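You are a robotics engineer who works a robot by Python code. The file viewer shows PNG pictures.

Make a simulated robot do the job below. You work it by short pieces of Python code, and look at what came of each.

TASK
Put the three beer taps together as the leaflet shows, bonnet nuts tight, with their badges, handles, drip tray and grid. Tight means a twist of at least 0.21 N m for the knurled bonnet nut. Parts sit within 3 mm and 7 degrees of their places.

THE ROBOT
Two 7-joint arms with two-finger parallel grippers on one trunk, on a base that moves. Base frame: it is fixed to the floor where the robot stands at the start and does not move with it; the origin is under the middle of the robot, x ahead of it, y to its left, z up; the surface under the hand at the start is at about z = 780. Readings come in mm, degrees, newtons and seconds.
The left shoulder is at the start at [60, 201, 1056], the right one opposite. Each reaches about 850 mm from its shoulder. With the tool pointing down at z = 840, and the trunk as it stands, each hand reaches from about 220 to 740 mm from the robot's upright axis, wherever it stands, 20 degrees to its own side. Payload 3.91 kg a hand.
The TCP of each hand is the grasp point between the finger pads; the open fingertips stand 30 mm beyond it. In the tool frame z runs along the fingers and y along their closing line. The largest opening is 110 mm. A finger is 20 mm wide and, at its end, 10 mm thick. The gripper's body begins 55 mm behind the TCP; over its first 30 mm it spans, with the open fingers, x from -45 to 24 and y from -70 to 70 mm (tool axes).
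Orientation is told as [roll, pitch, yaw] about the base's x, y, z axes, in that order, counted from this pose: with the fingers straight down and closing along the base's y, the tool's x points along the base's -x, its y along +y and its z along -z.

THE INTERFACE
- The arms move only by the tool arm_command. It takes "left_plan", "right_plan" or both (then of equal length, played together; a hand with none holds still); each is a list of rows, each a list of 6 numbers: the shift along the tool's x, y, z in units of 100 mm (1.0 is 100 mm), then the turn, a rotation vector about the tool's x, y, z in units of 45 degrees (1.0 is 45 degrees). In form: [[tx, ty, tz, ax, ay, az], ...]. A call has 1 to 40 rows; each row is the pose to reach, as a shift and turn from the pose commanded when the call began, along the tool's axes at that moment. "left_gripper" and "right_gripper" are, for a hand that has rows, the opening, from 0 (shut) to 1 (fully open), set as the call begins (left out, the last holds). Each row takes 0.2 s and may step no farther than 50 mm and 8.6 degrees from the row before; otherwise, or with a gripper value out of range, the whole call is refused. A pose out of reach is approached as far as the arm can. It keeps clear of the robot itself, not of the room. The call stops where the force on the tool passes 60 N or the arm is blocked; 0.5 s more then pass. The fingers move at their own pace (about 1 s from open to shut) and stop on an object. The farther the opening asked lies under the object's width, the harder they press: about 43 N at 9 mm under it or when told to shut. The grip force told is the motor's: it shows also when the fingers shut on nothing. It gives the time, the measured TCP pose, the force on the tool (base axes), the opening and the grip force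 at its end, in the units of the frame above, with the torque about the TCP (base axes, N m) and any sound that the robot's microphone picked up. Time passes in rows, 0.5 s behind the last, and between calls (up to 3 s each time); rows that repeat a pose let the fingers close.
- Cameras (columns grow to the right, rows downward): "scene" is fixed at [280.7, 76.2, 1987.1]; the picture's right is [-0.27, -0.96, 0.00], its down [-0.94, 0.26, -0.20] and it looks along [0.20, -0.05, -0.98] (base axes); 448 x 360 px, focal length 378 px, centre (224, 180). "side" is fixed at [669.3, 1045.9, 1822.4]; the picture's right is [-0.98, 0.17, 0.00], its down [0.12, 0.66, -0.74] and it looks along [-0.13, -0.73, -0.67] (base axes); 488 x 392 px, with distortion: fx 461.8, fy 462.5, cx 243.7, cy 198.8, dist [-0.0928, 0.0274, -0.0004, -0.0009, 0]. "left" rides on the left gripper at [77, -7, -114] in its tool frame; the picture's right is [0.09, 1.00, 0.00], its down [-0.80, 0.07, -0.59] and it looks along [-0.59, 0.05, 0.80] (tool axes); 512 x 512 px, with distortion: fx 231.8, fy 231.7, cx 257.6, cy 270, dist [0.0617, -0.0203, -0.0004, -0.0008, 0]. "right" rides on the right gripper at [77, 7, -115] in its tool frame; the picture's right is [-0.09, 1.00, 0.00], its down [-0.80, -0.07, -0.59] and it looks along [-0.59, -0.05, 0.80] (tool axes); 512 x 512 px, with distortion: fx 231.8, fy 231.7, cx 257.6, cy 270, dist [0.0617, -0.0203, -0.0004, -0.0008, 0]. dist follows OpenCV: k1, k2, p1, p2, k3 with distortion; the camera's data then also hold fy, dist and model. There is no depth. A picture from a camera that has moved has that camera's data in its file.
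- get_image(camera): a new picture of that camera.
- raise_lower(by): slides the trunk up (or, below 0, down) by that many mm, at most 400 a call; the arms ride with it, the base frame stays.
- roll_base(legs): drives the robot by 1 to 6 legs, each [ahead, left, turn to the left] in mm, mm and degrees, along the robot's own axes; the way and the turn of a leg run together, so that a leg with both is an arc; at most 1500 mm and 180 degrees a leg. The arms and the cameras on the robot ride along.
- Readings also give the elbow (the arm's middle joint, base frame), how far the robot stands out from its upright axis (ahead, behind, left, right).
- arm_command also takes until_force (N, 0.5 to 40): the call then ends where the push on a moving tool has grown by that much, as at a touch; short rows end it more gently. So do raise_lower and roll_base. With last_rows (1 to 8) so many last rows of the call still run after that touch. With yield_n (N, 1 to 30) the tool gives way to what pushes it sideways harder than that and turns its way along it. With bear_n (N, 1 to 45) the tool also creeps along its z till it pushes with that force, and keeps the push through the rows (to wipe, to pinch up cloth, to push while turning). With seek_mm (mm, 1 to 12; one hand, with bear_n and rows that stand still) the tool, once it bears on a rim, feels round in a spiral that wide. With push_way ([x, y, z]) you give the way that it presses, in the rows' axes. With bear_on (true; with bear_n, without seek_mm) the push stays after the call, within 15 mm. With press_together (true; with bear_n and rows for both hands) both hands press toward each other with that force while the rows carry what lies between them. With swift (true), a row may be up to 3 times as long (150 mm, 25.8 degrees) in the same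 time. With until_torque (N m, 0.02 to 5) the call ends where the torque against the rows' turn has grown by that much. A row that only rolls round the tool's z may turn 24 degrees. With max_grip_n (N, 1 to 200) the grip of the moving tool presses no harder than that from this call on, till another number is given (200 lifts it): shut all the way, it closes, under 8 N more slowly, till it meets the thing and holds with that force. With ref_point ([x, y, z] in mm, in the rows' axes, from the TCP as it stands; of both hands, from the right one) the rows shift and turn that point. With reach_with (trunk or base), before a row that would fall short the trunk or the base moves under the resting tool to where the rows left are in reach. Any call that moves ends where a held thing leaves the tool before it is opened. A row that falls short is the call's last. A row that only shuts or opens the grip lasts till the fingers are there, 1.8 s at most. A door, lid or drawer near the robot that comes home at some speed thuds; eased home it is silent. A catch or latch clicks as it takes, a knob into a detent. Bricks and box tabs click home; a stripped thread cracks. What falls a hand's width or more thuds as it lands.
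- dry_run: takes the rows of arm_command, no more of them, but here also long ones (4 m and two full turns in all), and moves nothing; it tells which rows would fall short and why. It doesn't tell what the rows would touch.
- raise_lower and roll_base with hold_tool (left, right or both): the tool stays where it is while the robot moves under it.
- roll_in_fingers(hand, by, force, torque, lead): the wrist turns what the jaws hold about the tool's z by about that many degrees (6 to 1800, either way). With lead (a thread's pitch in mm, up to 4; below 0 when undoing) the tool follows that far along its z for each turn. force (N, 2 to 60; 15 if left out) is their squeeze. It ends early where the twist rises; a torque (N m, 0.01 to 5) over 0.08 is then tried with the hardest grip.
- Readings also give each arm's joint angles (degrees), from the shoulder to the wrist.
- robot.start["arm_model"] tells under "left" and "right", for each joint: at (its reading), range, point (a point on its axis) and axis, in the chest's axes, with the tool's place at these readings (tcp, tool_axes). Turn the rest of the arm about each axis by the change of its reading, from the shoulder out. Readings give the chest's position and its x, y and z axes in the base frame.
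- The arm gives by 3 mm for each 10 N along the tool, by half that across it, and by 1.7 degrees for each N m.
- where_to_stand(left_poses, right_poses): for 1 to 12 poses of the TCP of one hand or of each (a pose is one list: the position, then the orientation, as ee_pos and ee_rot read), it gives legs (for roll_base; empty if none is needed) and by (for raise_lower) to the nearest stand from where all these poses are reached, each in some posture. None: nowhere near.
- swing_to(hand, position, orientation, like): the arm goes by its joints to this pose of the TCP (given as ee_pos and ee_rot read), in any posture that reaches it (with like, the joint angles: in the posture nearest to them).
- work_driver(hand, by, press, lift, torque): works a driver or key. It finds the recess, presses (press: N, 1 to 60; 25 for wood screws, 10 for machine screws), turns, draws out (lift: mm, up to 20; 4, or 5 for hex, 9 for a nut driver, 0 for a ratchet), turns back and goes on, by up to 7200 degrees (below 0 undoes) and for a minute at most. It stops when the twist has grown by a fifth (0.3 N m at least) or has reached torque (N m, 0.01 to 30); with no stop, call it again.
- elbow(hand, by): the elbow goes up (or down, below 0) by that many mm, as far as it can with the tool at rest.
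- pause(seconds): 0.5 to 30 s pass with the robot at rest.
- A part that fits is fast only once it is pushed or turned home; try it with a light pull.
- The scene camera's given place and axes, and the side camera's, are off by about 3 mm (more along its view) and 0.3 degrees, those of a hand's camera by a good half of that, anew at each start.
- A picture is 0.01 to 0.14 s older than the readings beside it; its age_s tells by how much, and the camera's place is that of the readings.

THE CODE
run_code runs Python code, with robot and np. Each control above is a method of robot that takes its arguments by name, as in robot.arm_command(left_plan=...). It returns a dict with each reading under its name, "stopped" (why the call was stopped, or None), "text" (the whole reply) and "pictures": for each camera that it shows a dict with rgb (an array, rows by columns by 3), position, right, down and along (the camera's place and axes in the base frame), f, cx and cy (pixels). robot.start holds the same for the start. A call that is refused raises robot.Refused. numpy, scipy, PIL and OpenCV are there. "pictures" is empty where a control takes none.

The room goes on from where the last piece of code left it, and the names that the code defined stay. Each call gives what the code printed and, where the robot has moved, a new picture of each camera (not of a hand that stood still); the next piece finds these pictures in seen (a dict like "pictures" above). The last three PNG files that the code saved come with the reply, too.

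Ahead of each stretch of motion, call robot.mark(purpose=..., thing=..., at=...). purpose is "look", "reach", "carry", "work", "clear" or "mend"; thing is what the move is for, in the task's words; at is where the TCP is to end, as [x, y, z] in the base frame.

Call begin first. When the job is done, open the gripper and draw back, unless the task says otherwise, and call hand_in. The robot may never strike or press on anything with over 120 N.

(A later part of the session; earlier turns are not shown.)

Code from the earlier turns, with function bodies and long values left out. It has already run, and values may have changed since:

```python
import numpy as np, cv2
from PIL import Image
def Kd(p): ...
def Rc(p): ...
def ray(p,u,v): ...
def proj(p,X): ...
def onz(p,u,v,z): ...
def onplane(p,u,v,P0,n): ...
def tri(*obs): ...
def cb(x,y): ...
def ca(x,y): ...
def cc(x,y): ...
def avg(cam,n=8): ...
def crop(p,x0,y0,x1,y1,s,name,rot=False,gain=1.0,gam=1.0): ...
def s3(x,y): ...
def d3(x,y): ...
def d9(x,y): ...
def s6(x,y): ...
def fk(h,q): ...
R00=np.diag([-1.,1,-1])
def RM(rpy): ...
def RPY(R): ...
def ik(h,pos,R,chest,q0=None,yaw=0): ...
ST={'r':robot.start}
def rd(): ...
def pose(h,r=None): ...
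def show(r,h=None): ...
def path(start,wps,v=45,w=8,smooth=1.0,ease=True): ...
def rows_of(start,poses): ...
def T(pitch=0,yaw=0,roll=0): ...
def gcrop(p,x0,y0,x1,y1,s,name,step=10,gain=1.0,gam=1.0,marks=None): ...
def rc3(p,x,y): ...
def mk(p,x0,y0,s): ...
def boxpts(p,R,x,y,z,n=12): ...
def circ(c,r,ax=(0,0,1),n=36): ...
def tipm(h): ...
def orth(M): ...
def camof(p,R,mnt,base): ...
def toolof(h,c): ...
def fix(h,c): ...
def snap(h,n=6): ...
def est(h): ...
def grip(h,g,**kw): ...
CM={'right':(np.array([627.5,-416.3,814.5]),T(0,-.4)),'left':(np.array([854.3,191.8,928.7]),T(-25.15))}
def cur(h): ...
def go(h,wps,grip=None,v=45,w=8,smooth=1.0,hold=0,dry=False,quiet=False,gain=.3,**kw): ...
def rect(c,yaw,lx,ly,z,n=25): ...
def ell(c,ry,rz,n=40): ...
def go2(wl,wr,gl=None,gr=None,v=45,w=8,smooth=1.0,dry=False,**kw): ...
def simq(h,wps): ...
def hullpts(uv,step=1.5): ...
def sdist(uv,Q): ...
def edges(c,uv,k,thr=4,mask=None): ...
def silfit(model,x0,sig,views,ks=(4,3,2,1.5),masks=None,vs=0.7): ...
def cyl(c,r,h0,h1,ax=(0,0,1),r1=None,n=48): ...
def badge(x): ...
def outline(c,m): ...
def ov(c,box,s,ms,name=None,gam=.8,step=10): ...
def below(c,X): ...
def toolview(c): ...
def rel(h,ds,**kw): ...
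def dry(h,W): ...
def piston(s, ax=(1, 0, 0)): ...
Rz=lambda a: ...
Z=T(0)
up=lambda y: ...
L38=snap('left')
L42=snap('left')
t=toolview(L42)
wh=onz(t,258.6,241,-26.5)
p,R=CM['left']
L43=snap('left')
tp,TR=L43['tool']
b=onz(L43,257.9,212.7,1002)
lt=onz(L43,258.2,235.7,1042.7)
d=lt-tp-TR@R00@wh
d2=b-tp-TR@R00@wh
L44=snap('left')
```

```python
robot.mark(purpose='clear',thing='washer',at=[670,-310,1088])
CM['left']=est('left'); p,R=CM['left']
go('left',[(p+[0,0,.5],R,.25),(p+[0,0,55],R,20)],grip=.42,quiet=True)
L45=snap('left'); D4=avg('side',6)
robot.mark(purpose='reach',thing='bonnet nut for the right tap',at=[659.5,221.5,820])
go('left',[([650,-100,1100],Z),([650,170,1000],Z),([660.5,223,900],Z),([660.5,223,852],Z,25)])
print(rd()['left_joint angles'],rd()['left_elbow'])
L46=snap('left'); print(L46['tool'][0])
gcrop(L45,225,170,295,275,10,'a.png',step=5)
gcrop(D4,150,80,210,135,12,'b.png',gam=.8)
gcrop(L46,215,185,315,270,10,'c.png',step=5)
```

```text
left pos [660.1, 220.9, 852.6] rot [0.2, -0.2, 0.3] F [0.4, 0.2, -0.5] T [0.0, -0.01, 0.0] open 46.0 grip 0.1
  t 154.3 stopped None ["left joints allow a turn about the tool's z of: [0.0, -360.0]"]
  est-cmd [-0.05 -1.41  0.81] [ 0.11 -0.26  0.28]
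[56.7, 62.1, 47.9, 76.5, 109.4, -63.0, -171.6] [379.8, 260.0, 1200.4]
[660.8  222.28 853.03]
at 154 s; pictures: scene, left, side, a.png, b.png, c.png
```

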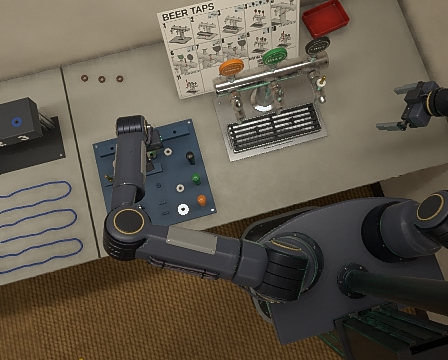

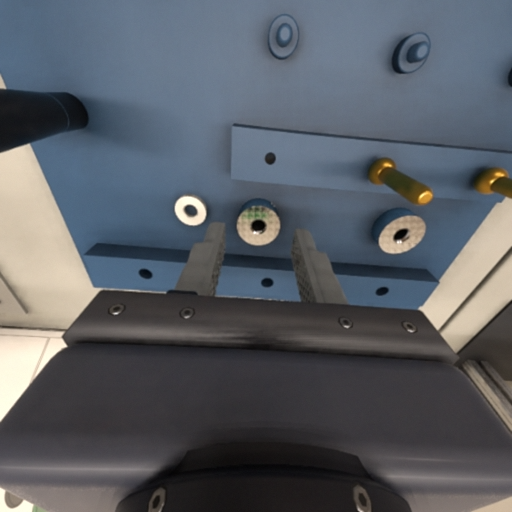

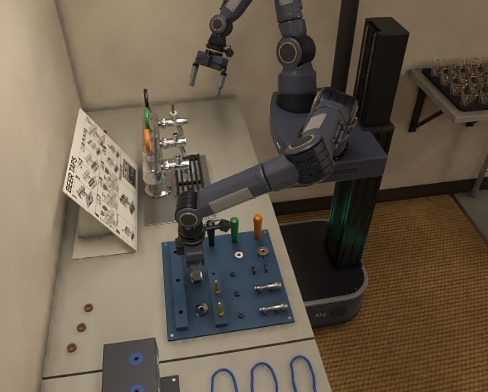

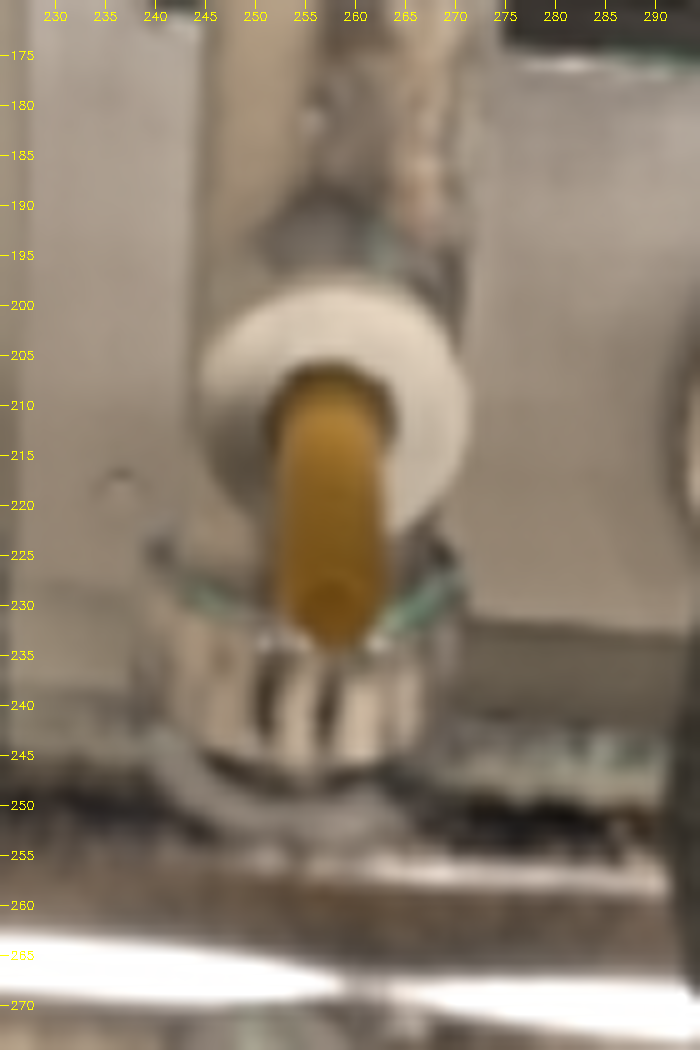

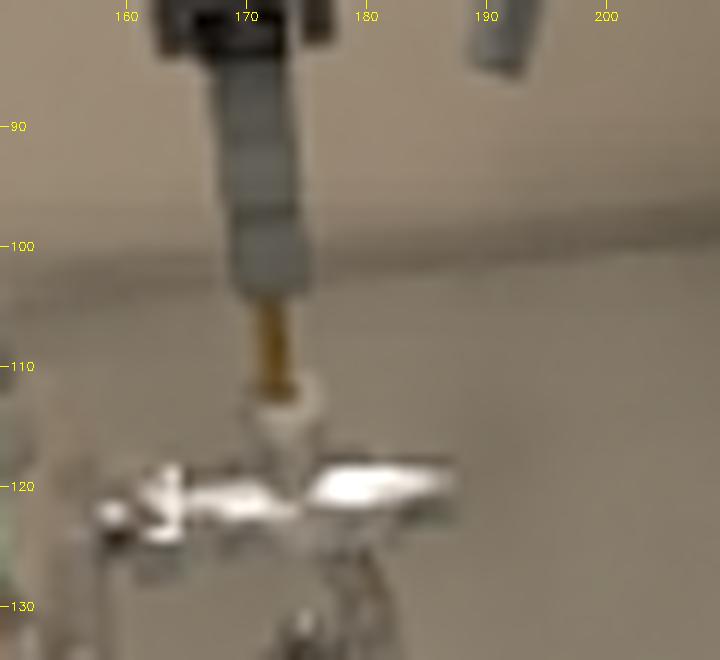

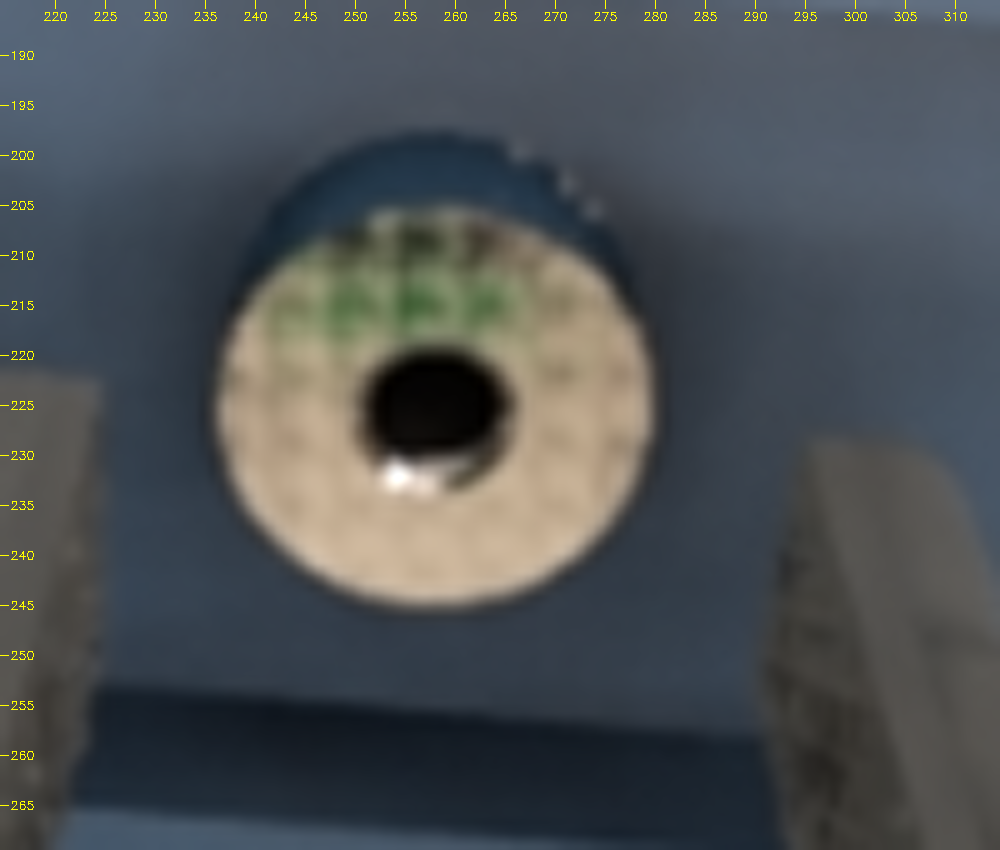

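```python
tp,TR=L46['tool']; w=onz(L46,258,226.3,803.5); d=w-tp; print(w,d)
print('lever top',onz(L45,257.8,230.8,1042.7),'washer',onz(L45,257.7,211.6,1006.5))
rel('left',[(d[0]*.7,d[1]*.7,-18,12),(d[0]*.7,d[1]*.7,-32,8)])
L47=snap('left'); print(L47['tool'][0])
gcrop(L47,215,205,315,290,10,'c.png',step=5,gam=.7,marks=[circ([L47['tool'][0][0],L47['tool'][0][1],803.5],16.5),circ([L47['tool'][0][0],L47['tool'][0][1],803.5],5.75)])
```

```text
[661.28 221.98 803.5 ] [  0.48  -0.31 -49.53]
lever top [ 670.93 -310.63 1042.7 ] washer [ 670.9  -310.74 1006.5 ]
left pos [658.6, 223.2, 821.2] rot [0.1, -0.2, 0.3] F [-0.6, 0.3, -0.2] T [0.01, 0.01, 0.02] open 46.0 grip 0.1
  t 155.6 stopped None ["left joints allow a turn about the tool's z of: [0.0, -360.0]"]
  est-cmd [-1.74  1.39  0.76] [-0.06  0.03 -0.01]
[659.49 222.33 821.95]
at 156 s; pictures: scene, left, side, c.png
```

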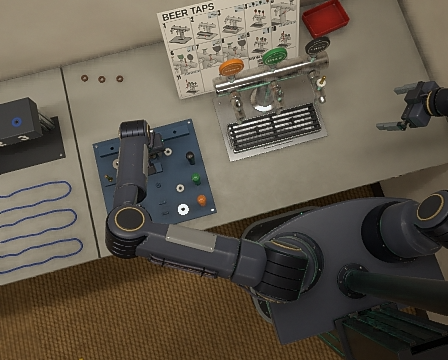

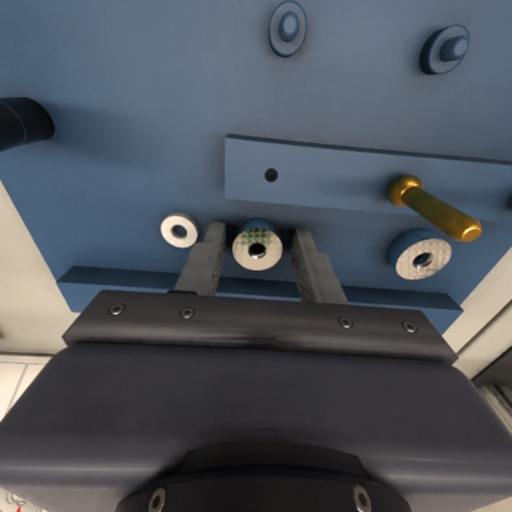

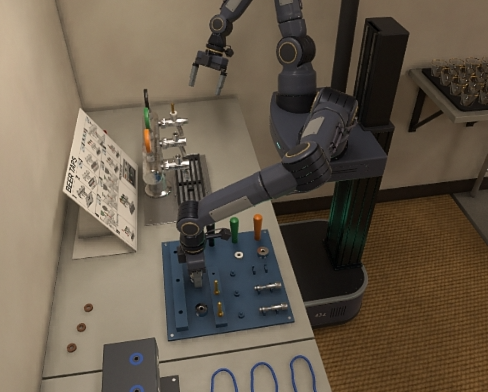

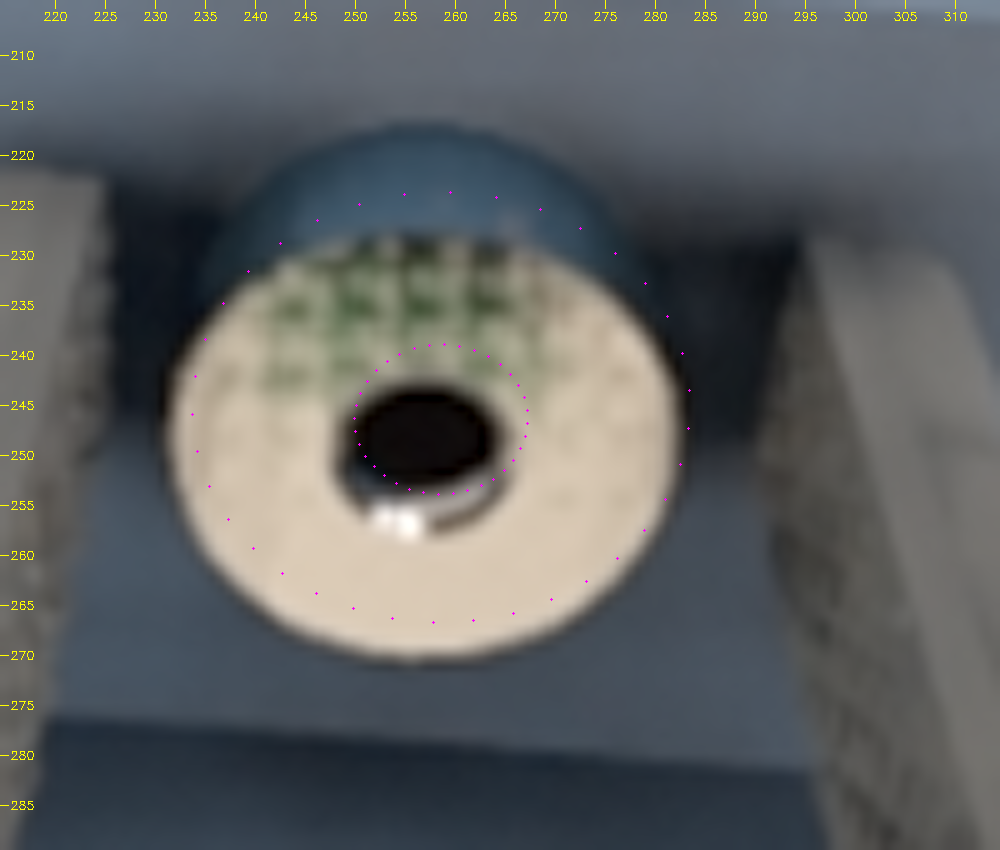

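```python
rel('left',[(1.9,-.7,0,3)],smooth=.01,quiet=True)
grip('left',0,max_grip_n=30)
L48=snap('left'); t=toolview(L48)
def nut(x): return cyl(x[:3],x[3],-x[4],0)
topm=[lambda Q:(Q[:,1]>255)&(abs(Q[:,0]-258)<21)|(Q[:,1]<226)&(abs(Q[:,0]-258)<15)]
op=rd()['left_opening']
x,o,e=silfit(nut,[0,0,-18,16.7,16],[2,2,2,.3,2],[t],ks=(3,2,1.5),masks=topm,vs=.01); print(x,e)
x2,o,e=silfit(nut,[2,-1,-18,16.7,16],[2,2,3,.3,2],[toolview(L47)],ks=(3,2,1.5),vs=.01); print(x2,e)
ov(t,(215,205,315,290),10,[nut(x)],'a.png',step=5)
```

```text
left pos [661.2, 222.8, 822.1] rot [0.1, 0.0, 0.2] F [0.0, 0.6, 0.5] T [0.03, 0.01, -0.01] open 32.0 grip 27.3
  t 157.6 stopped None ["left joints allow a turn about the tool's z of: [0.0, -360.0]"]
[ -0.13   0.13 -18.25  16.67  15.74] 0.014714002012480965
[  2.38  -0.96 -18.04  16.65  16.05] 0.02568520954694975
at 158 s; pictures: scene, left, side, a.png
```

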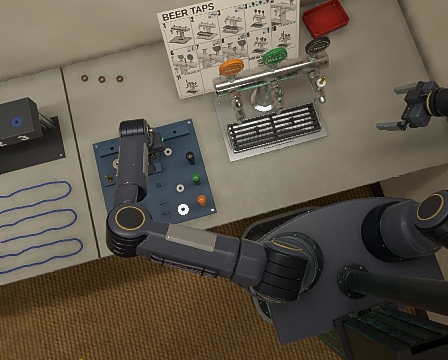

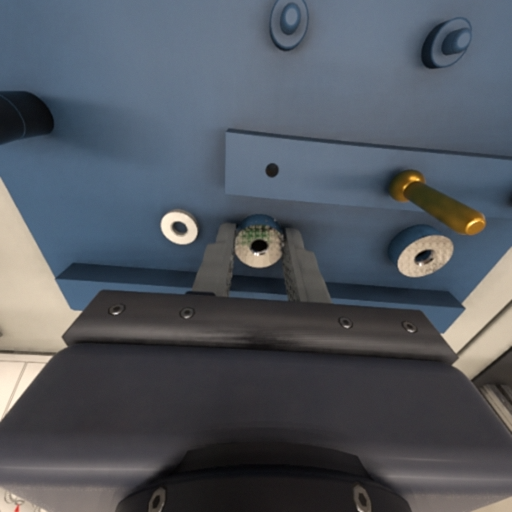

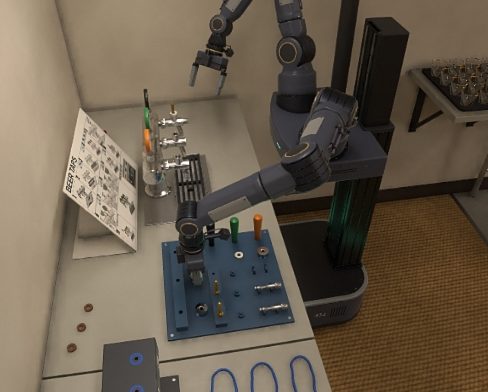

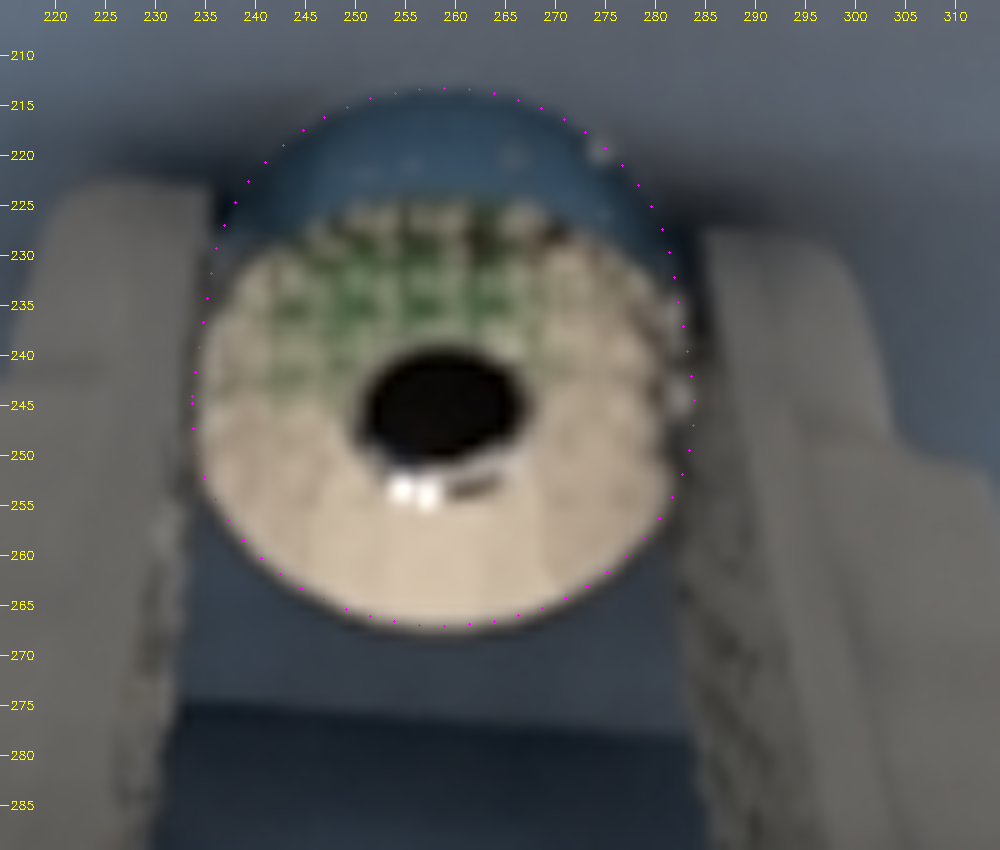

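```python
robot.mark(purpose='carry',thing='bonnet nut onto the right tap',at=[671,-310.5,1033])
CM['left']=est('left'); p,R=CM['left']
go('left',[(p+[0,0,50],R,25),([655,170,980],Z),([650,20,1085],Z),([655,-120,1110],Z),([667,-290,1110],Z),([669,-310.5,1102],Z,25),([669,-310.5,1092],Z,12)])
L49=snap('left'); print(L49['tool'][0])
gcrop(L49,225,180,295,275,11,'a.png',step=5,gam=.7)
```

```text
left pos [667.7, -310.6, 1087.4] rot [0.2, -0.3, 0.0] F [0.1, -0.4, 0.2] T [-0.01, -0.03, 0.06] open 32.0 grip 26.2
  t 162.4 stopped None ["left joints allow a turn about the tool's z of: [50.0, -310.0]"]
  est-cmd [-1.48 -0.05 -4.11] [ 0.21 -0.28 -0.01]
[ 667.33 -310.5  1088.39]
at 162 s; pictures: scene, left, side, a.png
```

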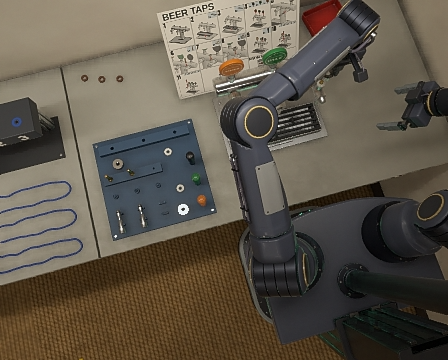

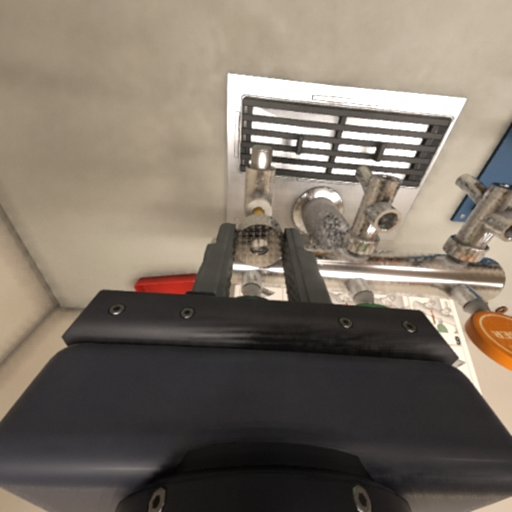

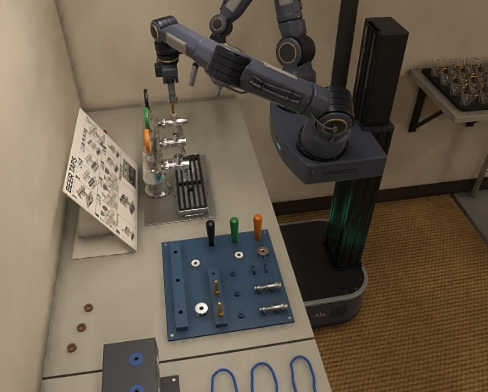

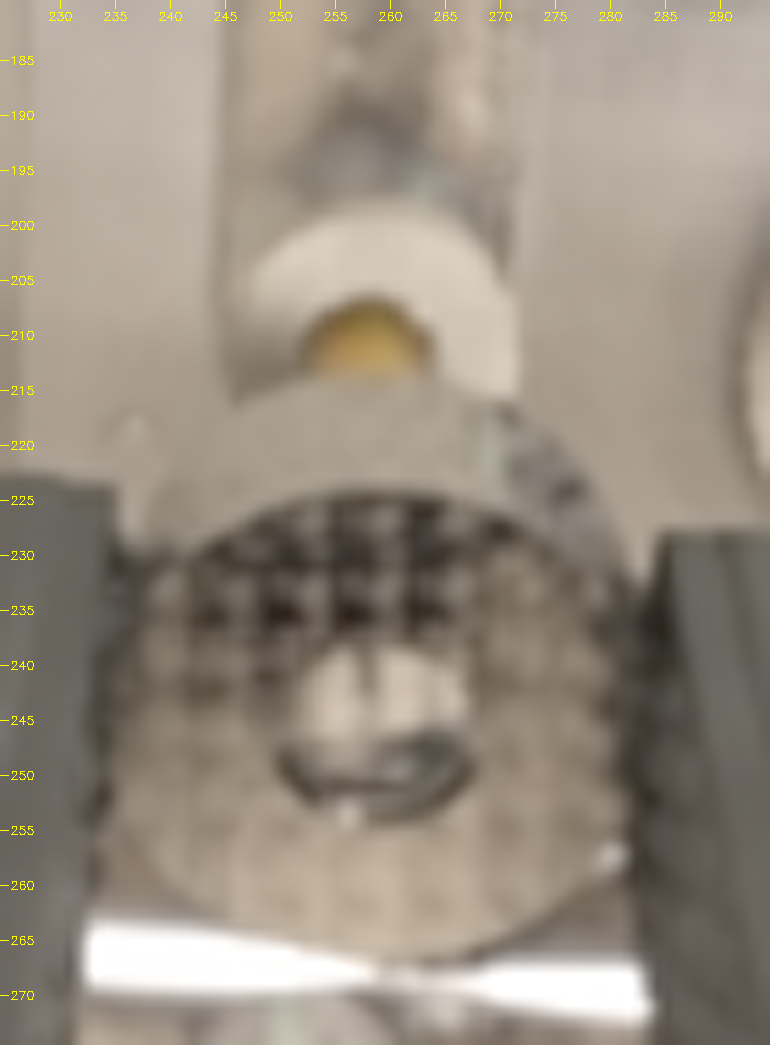

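```python
nc=np.array([-.1,.1,-18.2])
tp,TR=L49['tool']; b=onz(L49,258.1,212.6,1006.5); d=b-tp-TR@R00@nc; print(b,d)
CM['left']=est('left'); p,R=CM['left']
go('left',[(p+[d[0]*.8,d[1]*.8,-8],T(0,0),6),(p+[d[0]*.8,d[1]*.8,-19],T(0,0),6)])
L50=snap('left'); print(L50['tool'][0])
gcrop(L50,225,180,295,275,11,'a.png',step=5,gam=.7)
```

```text
[ 670.26 -310.14 1006.5 ] [  2.94   0.19 -63.69]
left pos [670.9, -311.1, 1070.5] rot [0.0, 0.2, -0.1] F [-0.3, 0.2, -0.7] T [0.03, -0.05, 0.02] open 32.0 grip 26.3
  t 163.7 stopped None ["left joints allow a turn about the tool's z of: [50.0, -310.0]"]
  est-cmd [ 1.24 -0.87  0.73] [ 0.05  0.2  -0.14]
[ 671.32 -311.43 1068.74]
at 164 s; pictures: scene, left, side, a.png
```

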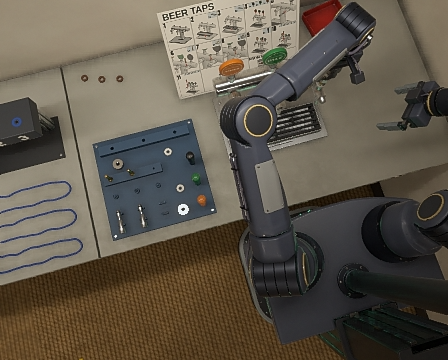

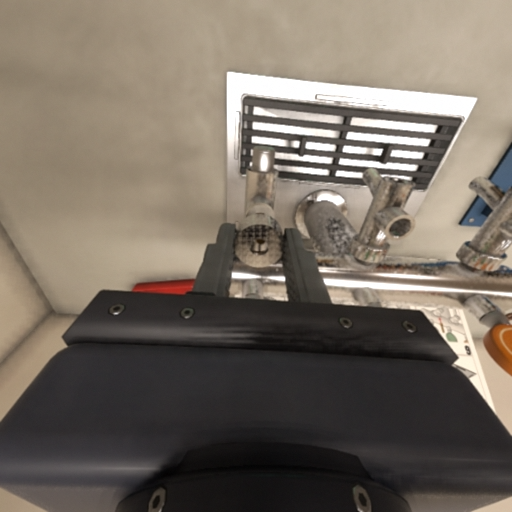

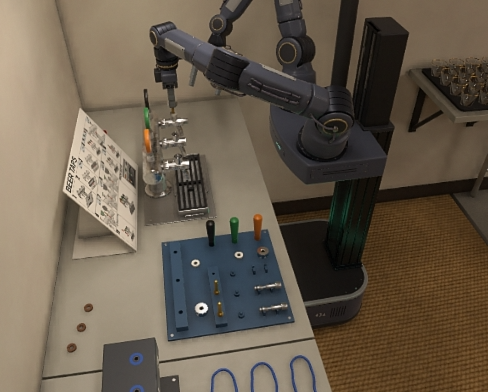

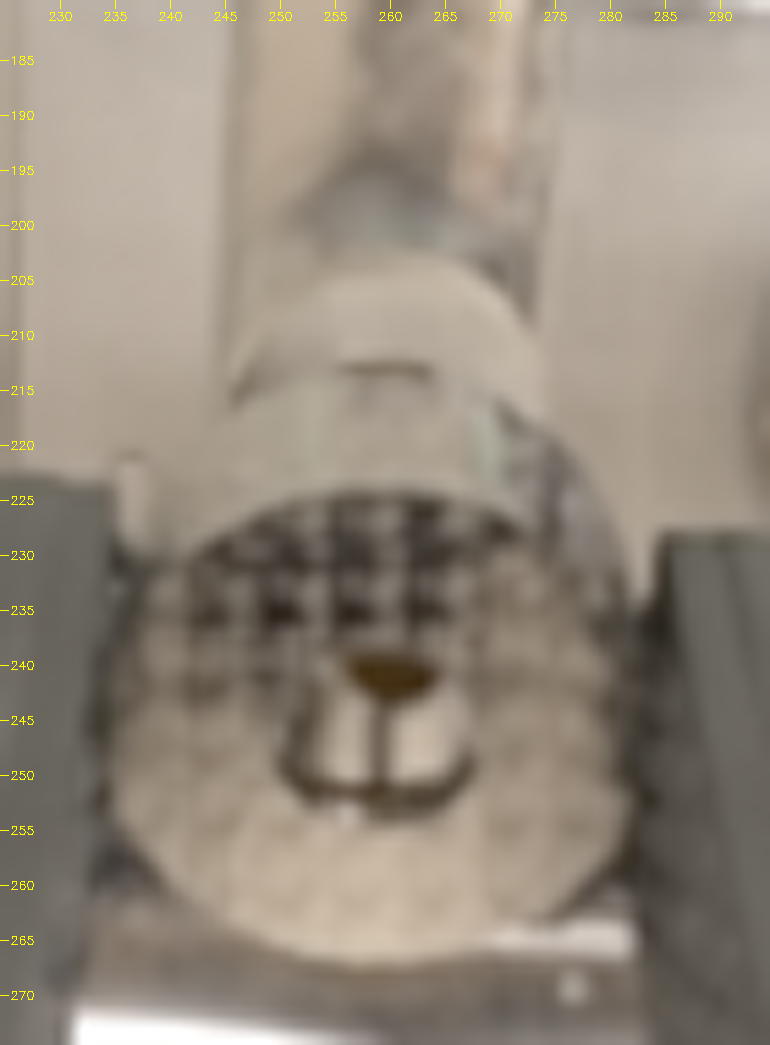

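```python
tp,TR=L50['tool']; b=onz(L50,259.8,218.8,1006.5); lt=onz(L50,260.1,239.6,1042.7); d=b-tp-TR@R00@nc; d1=lt-tp-TR@R00@nc; print(d,d1)
d=(d+d1)/2
rel('left',[(d[0]*.8,d[1]*.8,-3,3),(d[0]*.8,d[1]*.8,-24,5),(d[0]*.8,d[1]*.8,-46,2.5)],until_force=5)
L51=snap('left'); print(L51['tool'][0])
gcrop(L51,225,180,295,285,10,'a.png',step=5,gam=.7)
gcrop(avg('side',6),150,80,210,135,12,'b.png',gam=.8)
```

```text
[ -0.48   1.11 -44.04] [-1.19  0.86 -7.84]
left pos [669.6, -308.9, 1040.2] rot [0.0, 0.2, -0.1] F [0.5, -0.7, -0.3] T [-0.01, -0.03, -0.01] open 31.5 grip 25.5
  t 166.6 stopped stopped in row 12 (left hand): the force on the tool changed by as much as was asked; the commanded pose now lies on the row's line, as far along as the tool got ["left joints allow a turn about the tool's z of: [60.0, -310.0]", "stopped in row 12 (left hand): the force on the tool changed by as much as was asked; the commanded pose now lies on the row's line, as far along as the tool got"]
  est-cmd [-1.43  0.61 16.47] [0.01 0.02 0.01]
[ 668.42 -310.84 1039.98]
at 167 s; pictures: scene, left, side, a.png, b.png
```

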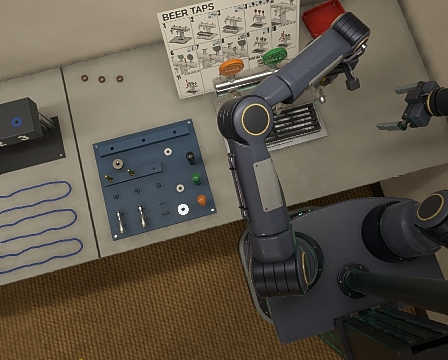

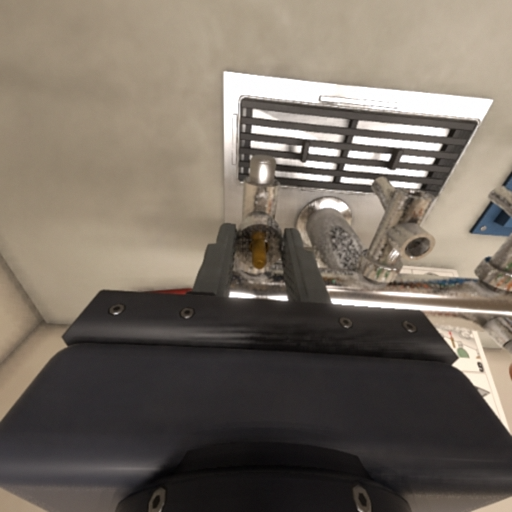

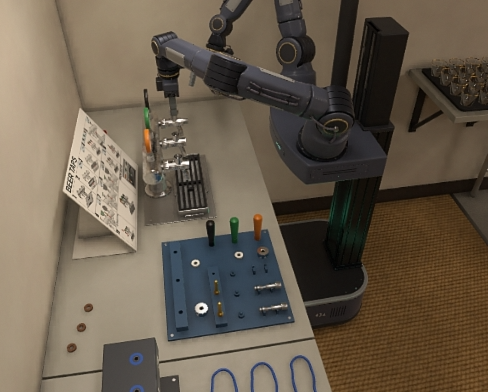

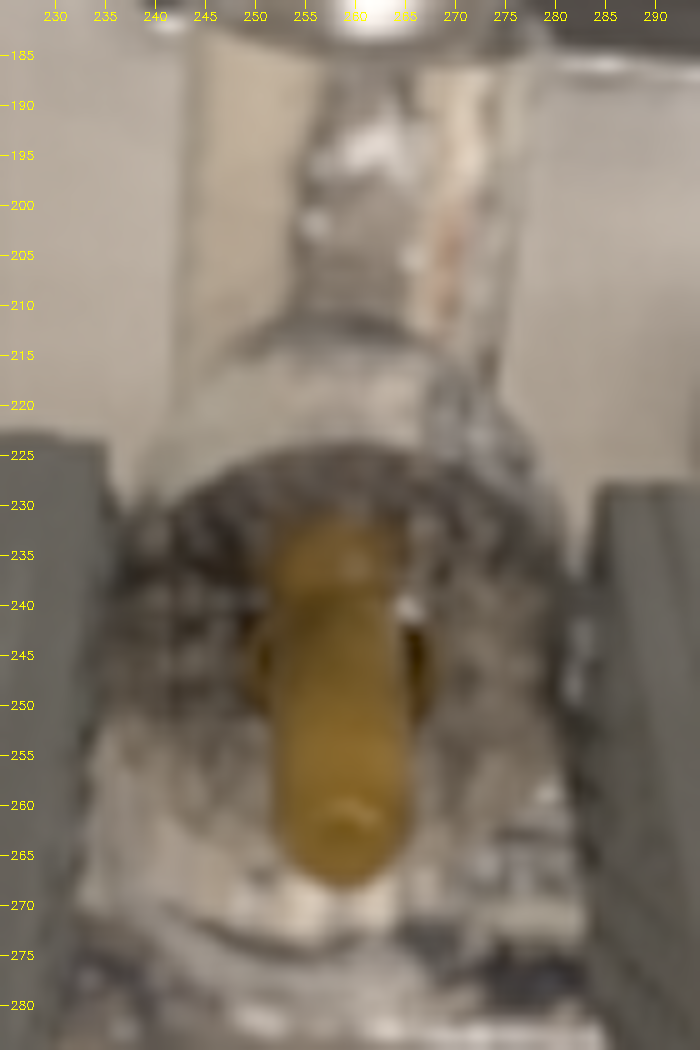

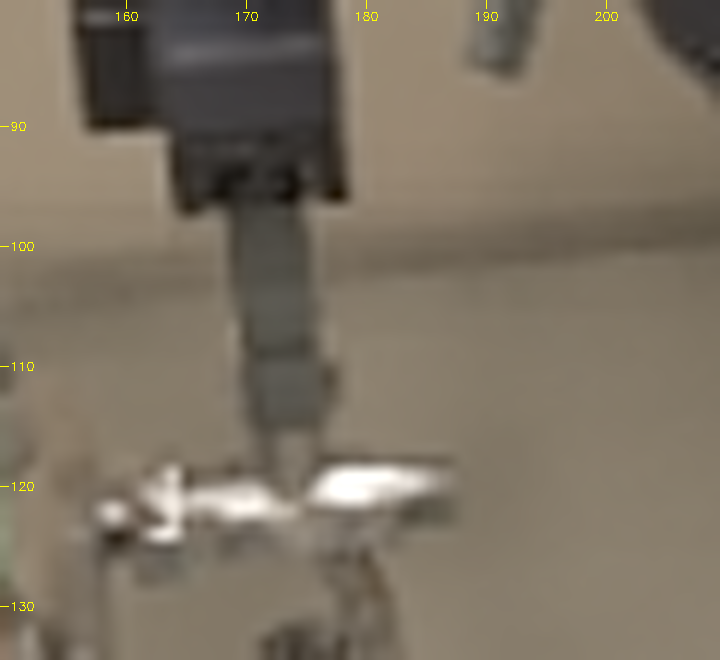

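```python
def strip(c,box,s=8): return gcrop(c,*box,s,None,step=5,gam=.7)
Image.fromarray(np.hstack([strip(c,(235,140,290,225),9) for c in (L38,L44,L51)])).save('a.png')
for c in (L38,L44,L51):
    tp,TR=c['tool']; print(tp,RPY(TR))
# rectified top views on z=971 for matching
def rectify(c,z,x0,x1,y0,y1,s=4):
    X,Y=np.meshgrid(np.arange(x0,x1,1/s),np.arange(y0,y1,1/s),indexing='ij')
    uv=proj(c,np.c_[X.ravel(),Y.ravel(),np.full(X.size,z)]).reshape(*X.shape,2).astype(np.float32)
    return cv2.remap(np.asarray(c['rgb'],np.float32),uv[...,0],uv[...,1],cv2.INTER_CUBIC)
ims=[np.clip(255*(np.clip(rectify(c,971,615,665,-330,-290,10),0,255)/255)**.7,0,255).astype(np.uint8) for c in (L38,L44,L51)]
for a in ims:
    for k in range(0,500,100): cv2.line(a,(0,k),(15,k),(255,255,0),1)
    cv2.line(a,(195,0),(195,500),(255,0,255),1)
Image.fromarray(np.hstack(ims)).save('b.png')
```

```text
[ 672.98 -311.5  1046.6 ] [-0.02  0.07 -0.19]
[ 670.24 -309.47 1033.26] [ 0.07  0.19 -0.09]
[ 668.42 -310.84 1039.98] [ 0.14  0.25 -0.16]
at 167 s; pictures: a.png, b.png
```

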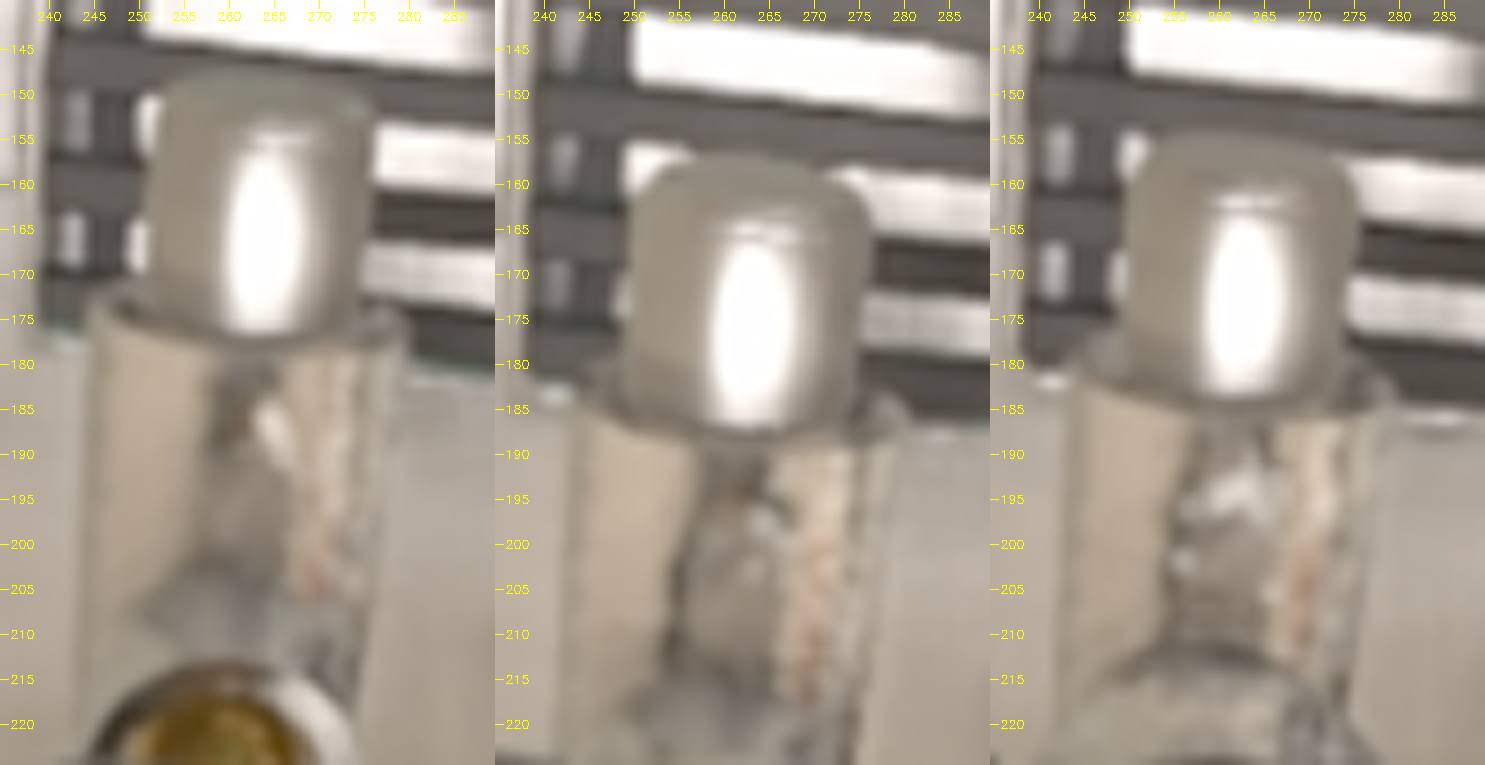

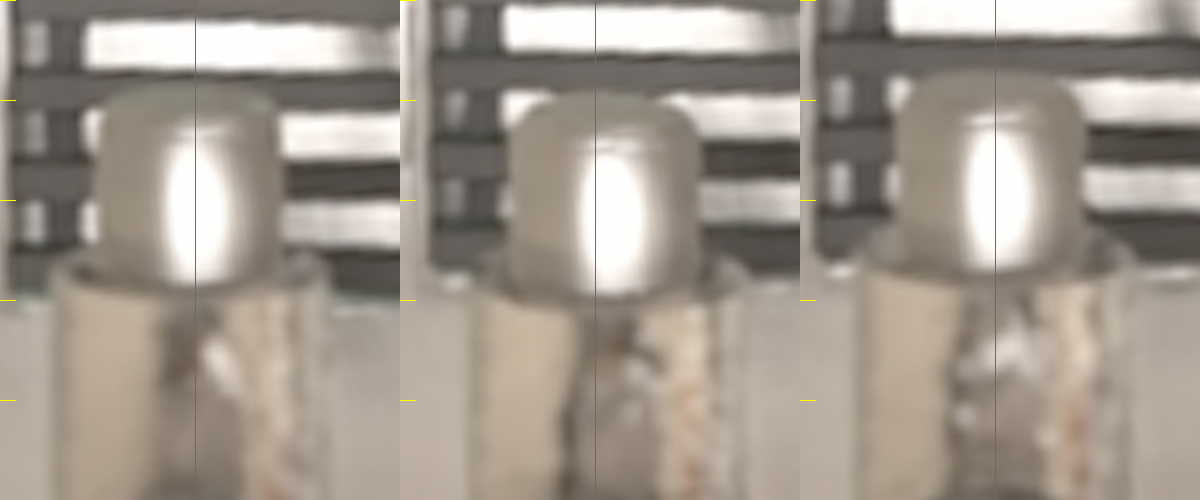

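```python
rel('left',[(2.2,-.1,.8,1.2),(2.2,-.1,-12,2)],until_force=5)
L52=snap('left'); print(L52['tool'][0])
def rview(c,y,z=971):
    a=np.clip(255*(np.clip(rectify(c,z,615,695,y-20,y+20,10),0,255)/255)**.7,0,255).astype(np.uint8).copy()
    for k in range(0,800,50): cv2.line(a,(0,k),(15,k),(255,255,0),1); cv2.putText(a,str(615+k//10),(17,k+4),0,.4,(255,255,0),1)
    cv2.line(a,(200,0),(200,800),(255,0,255),1); return a
Image.fromarray(np.hstack([rview(c,-310.5) for c in (L38,L51,L52)])).save('a.png')
```

```text
left pos [670.8, -310.8, 1032.9] rot [-0.1, 0.2, -0.2] F [-1.3, -0.5, 0.3] T [0.0, 0.03, 0.02] open 31.5 grip 24.9
  t 169.0 stopped stopped in row 10 (left hand): the force on the tool changed by as much as was asked; the commanded pose now lies on the row's line, as far along as the tool got ["left joints allow a turn about the tool's z of: [60.0, -310.0]", "stopped in row 10 (left hand): the force on the tool changed by as much as was asked; the commanded pose now lies on the row's line, as far along as the tool got"]
  est-cmd [-0.62 -0.42  4.81] [-0.12 -0.02 -0.07]
[ 670.39 -309.98 1032.91]
at 169 s; pictures: scene, left, side, a.png
```

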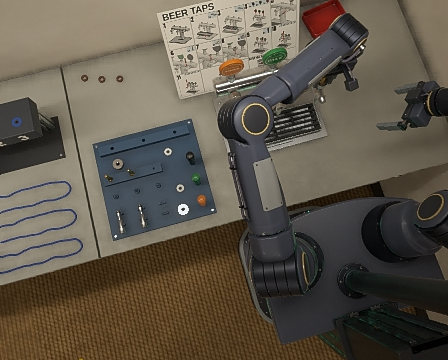

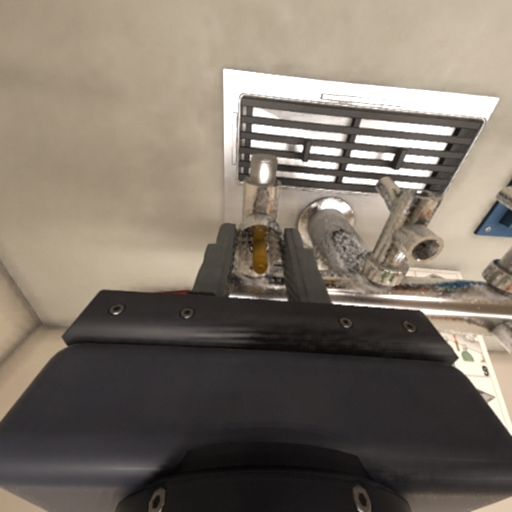

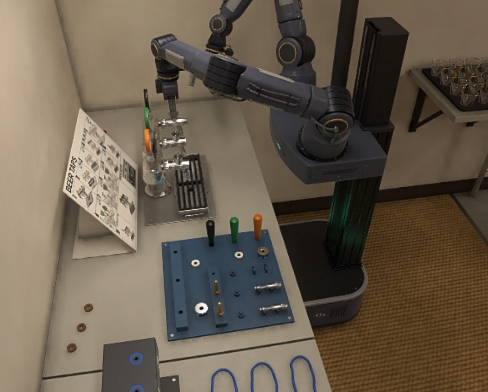

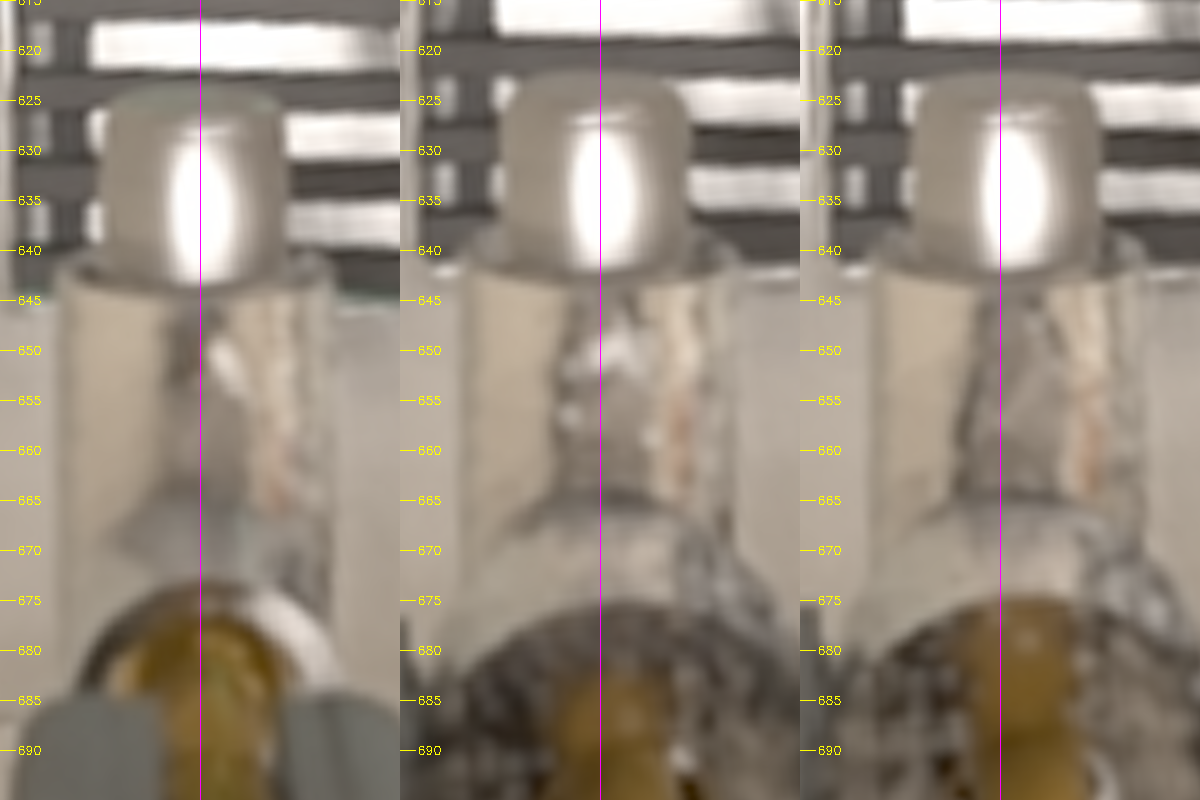

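```python
robot.mark(purpose='work',thing='bonnet nut of the right tap',at=[671,-310.5,1028])
r=robot.roll_in_fingers(hand='left',by=1500,force=15,torque=0.3,lead=1.5); ST['r']=r; CM.pop('left',None)
print(r['text'])
L53=snap('left'); print(L53['tool'][0])
gcrop(L53,200,180,320,300,8,'a.png',step=10,gam=.7)
gcrop(avg('side',6),150,80,210,135,12,'b.png',gam=.8)
```

```text
time_s: 229.8
left_ee_pos: [671.1, -310.3, 1030.7]
left_ee_rot: [-0.2, 0.3, -41.1]
left_contact_force: [0.5, 0.4, -0.3]
left_mean force: [0.67, -0.71, 0.02]
left_wrist_torque: [0.02, 0.01, -0.02]
left_opening: 49.1
left_grasp_force: 0.0
left_joint angles: [-6.4, 72.4, 59.5, 67.8, 111.0, -88.8, -155.7]
left_elbow: [538.2, -23.1, 1245.3]
right_ee_pos: [541.5, -479.8, 1017.7]
right_ee_rot: [0.0, -30.0, 45.2]
right_contact_force: [-0.2, 0.6, 0.3]
right_mean force: [0.04, -0.08, 0.13]
right_wrist_torque: [0.01, -0.05, -0.01]
right_opening: 109.7
right_grasp_force: 0.1
right_joint angles: [44.7, 10.3, 25.9, 129.3, 11.3, 22.9, -78.3]
right_elbow: [262.6, -583.7, 1431.9]
trunk travel left (down, up): [-579.0, 11.0]
robot x, y, heading: [158.3, -231.0, 0.6]
stands out: [565.0, 287.0, 287.0, 427.0]
chest position: [162.4, -232.0, 1134.4]
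chest axes: [[1.0, 0.0063, -0.0019], [-0.0063, 1.0, 0.0009], [0.002, -0.0009, 1.0]]
fingers rolled: 940.0
strokes: 6
[ 671.65 -310.56 1029.17]
at 230 s; pictures: scene, left, side, a.png, b.png
```

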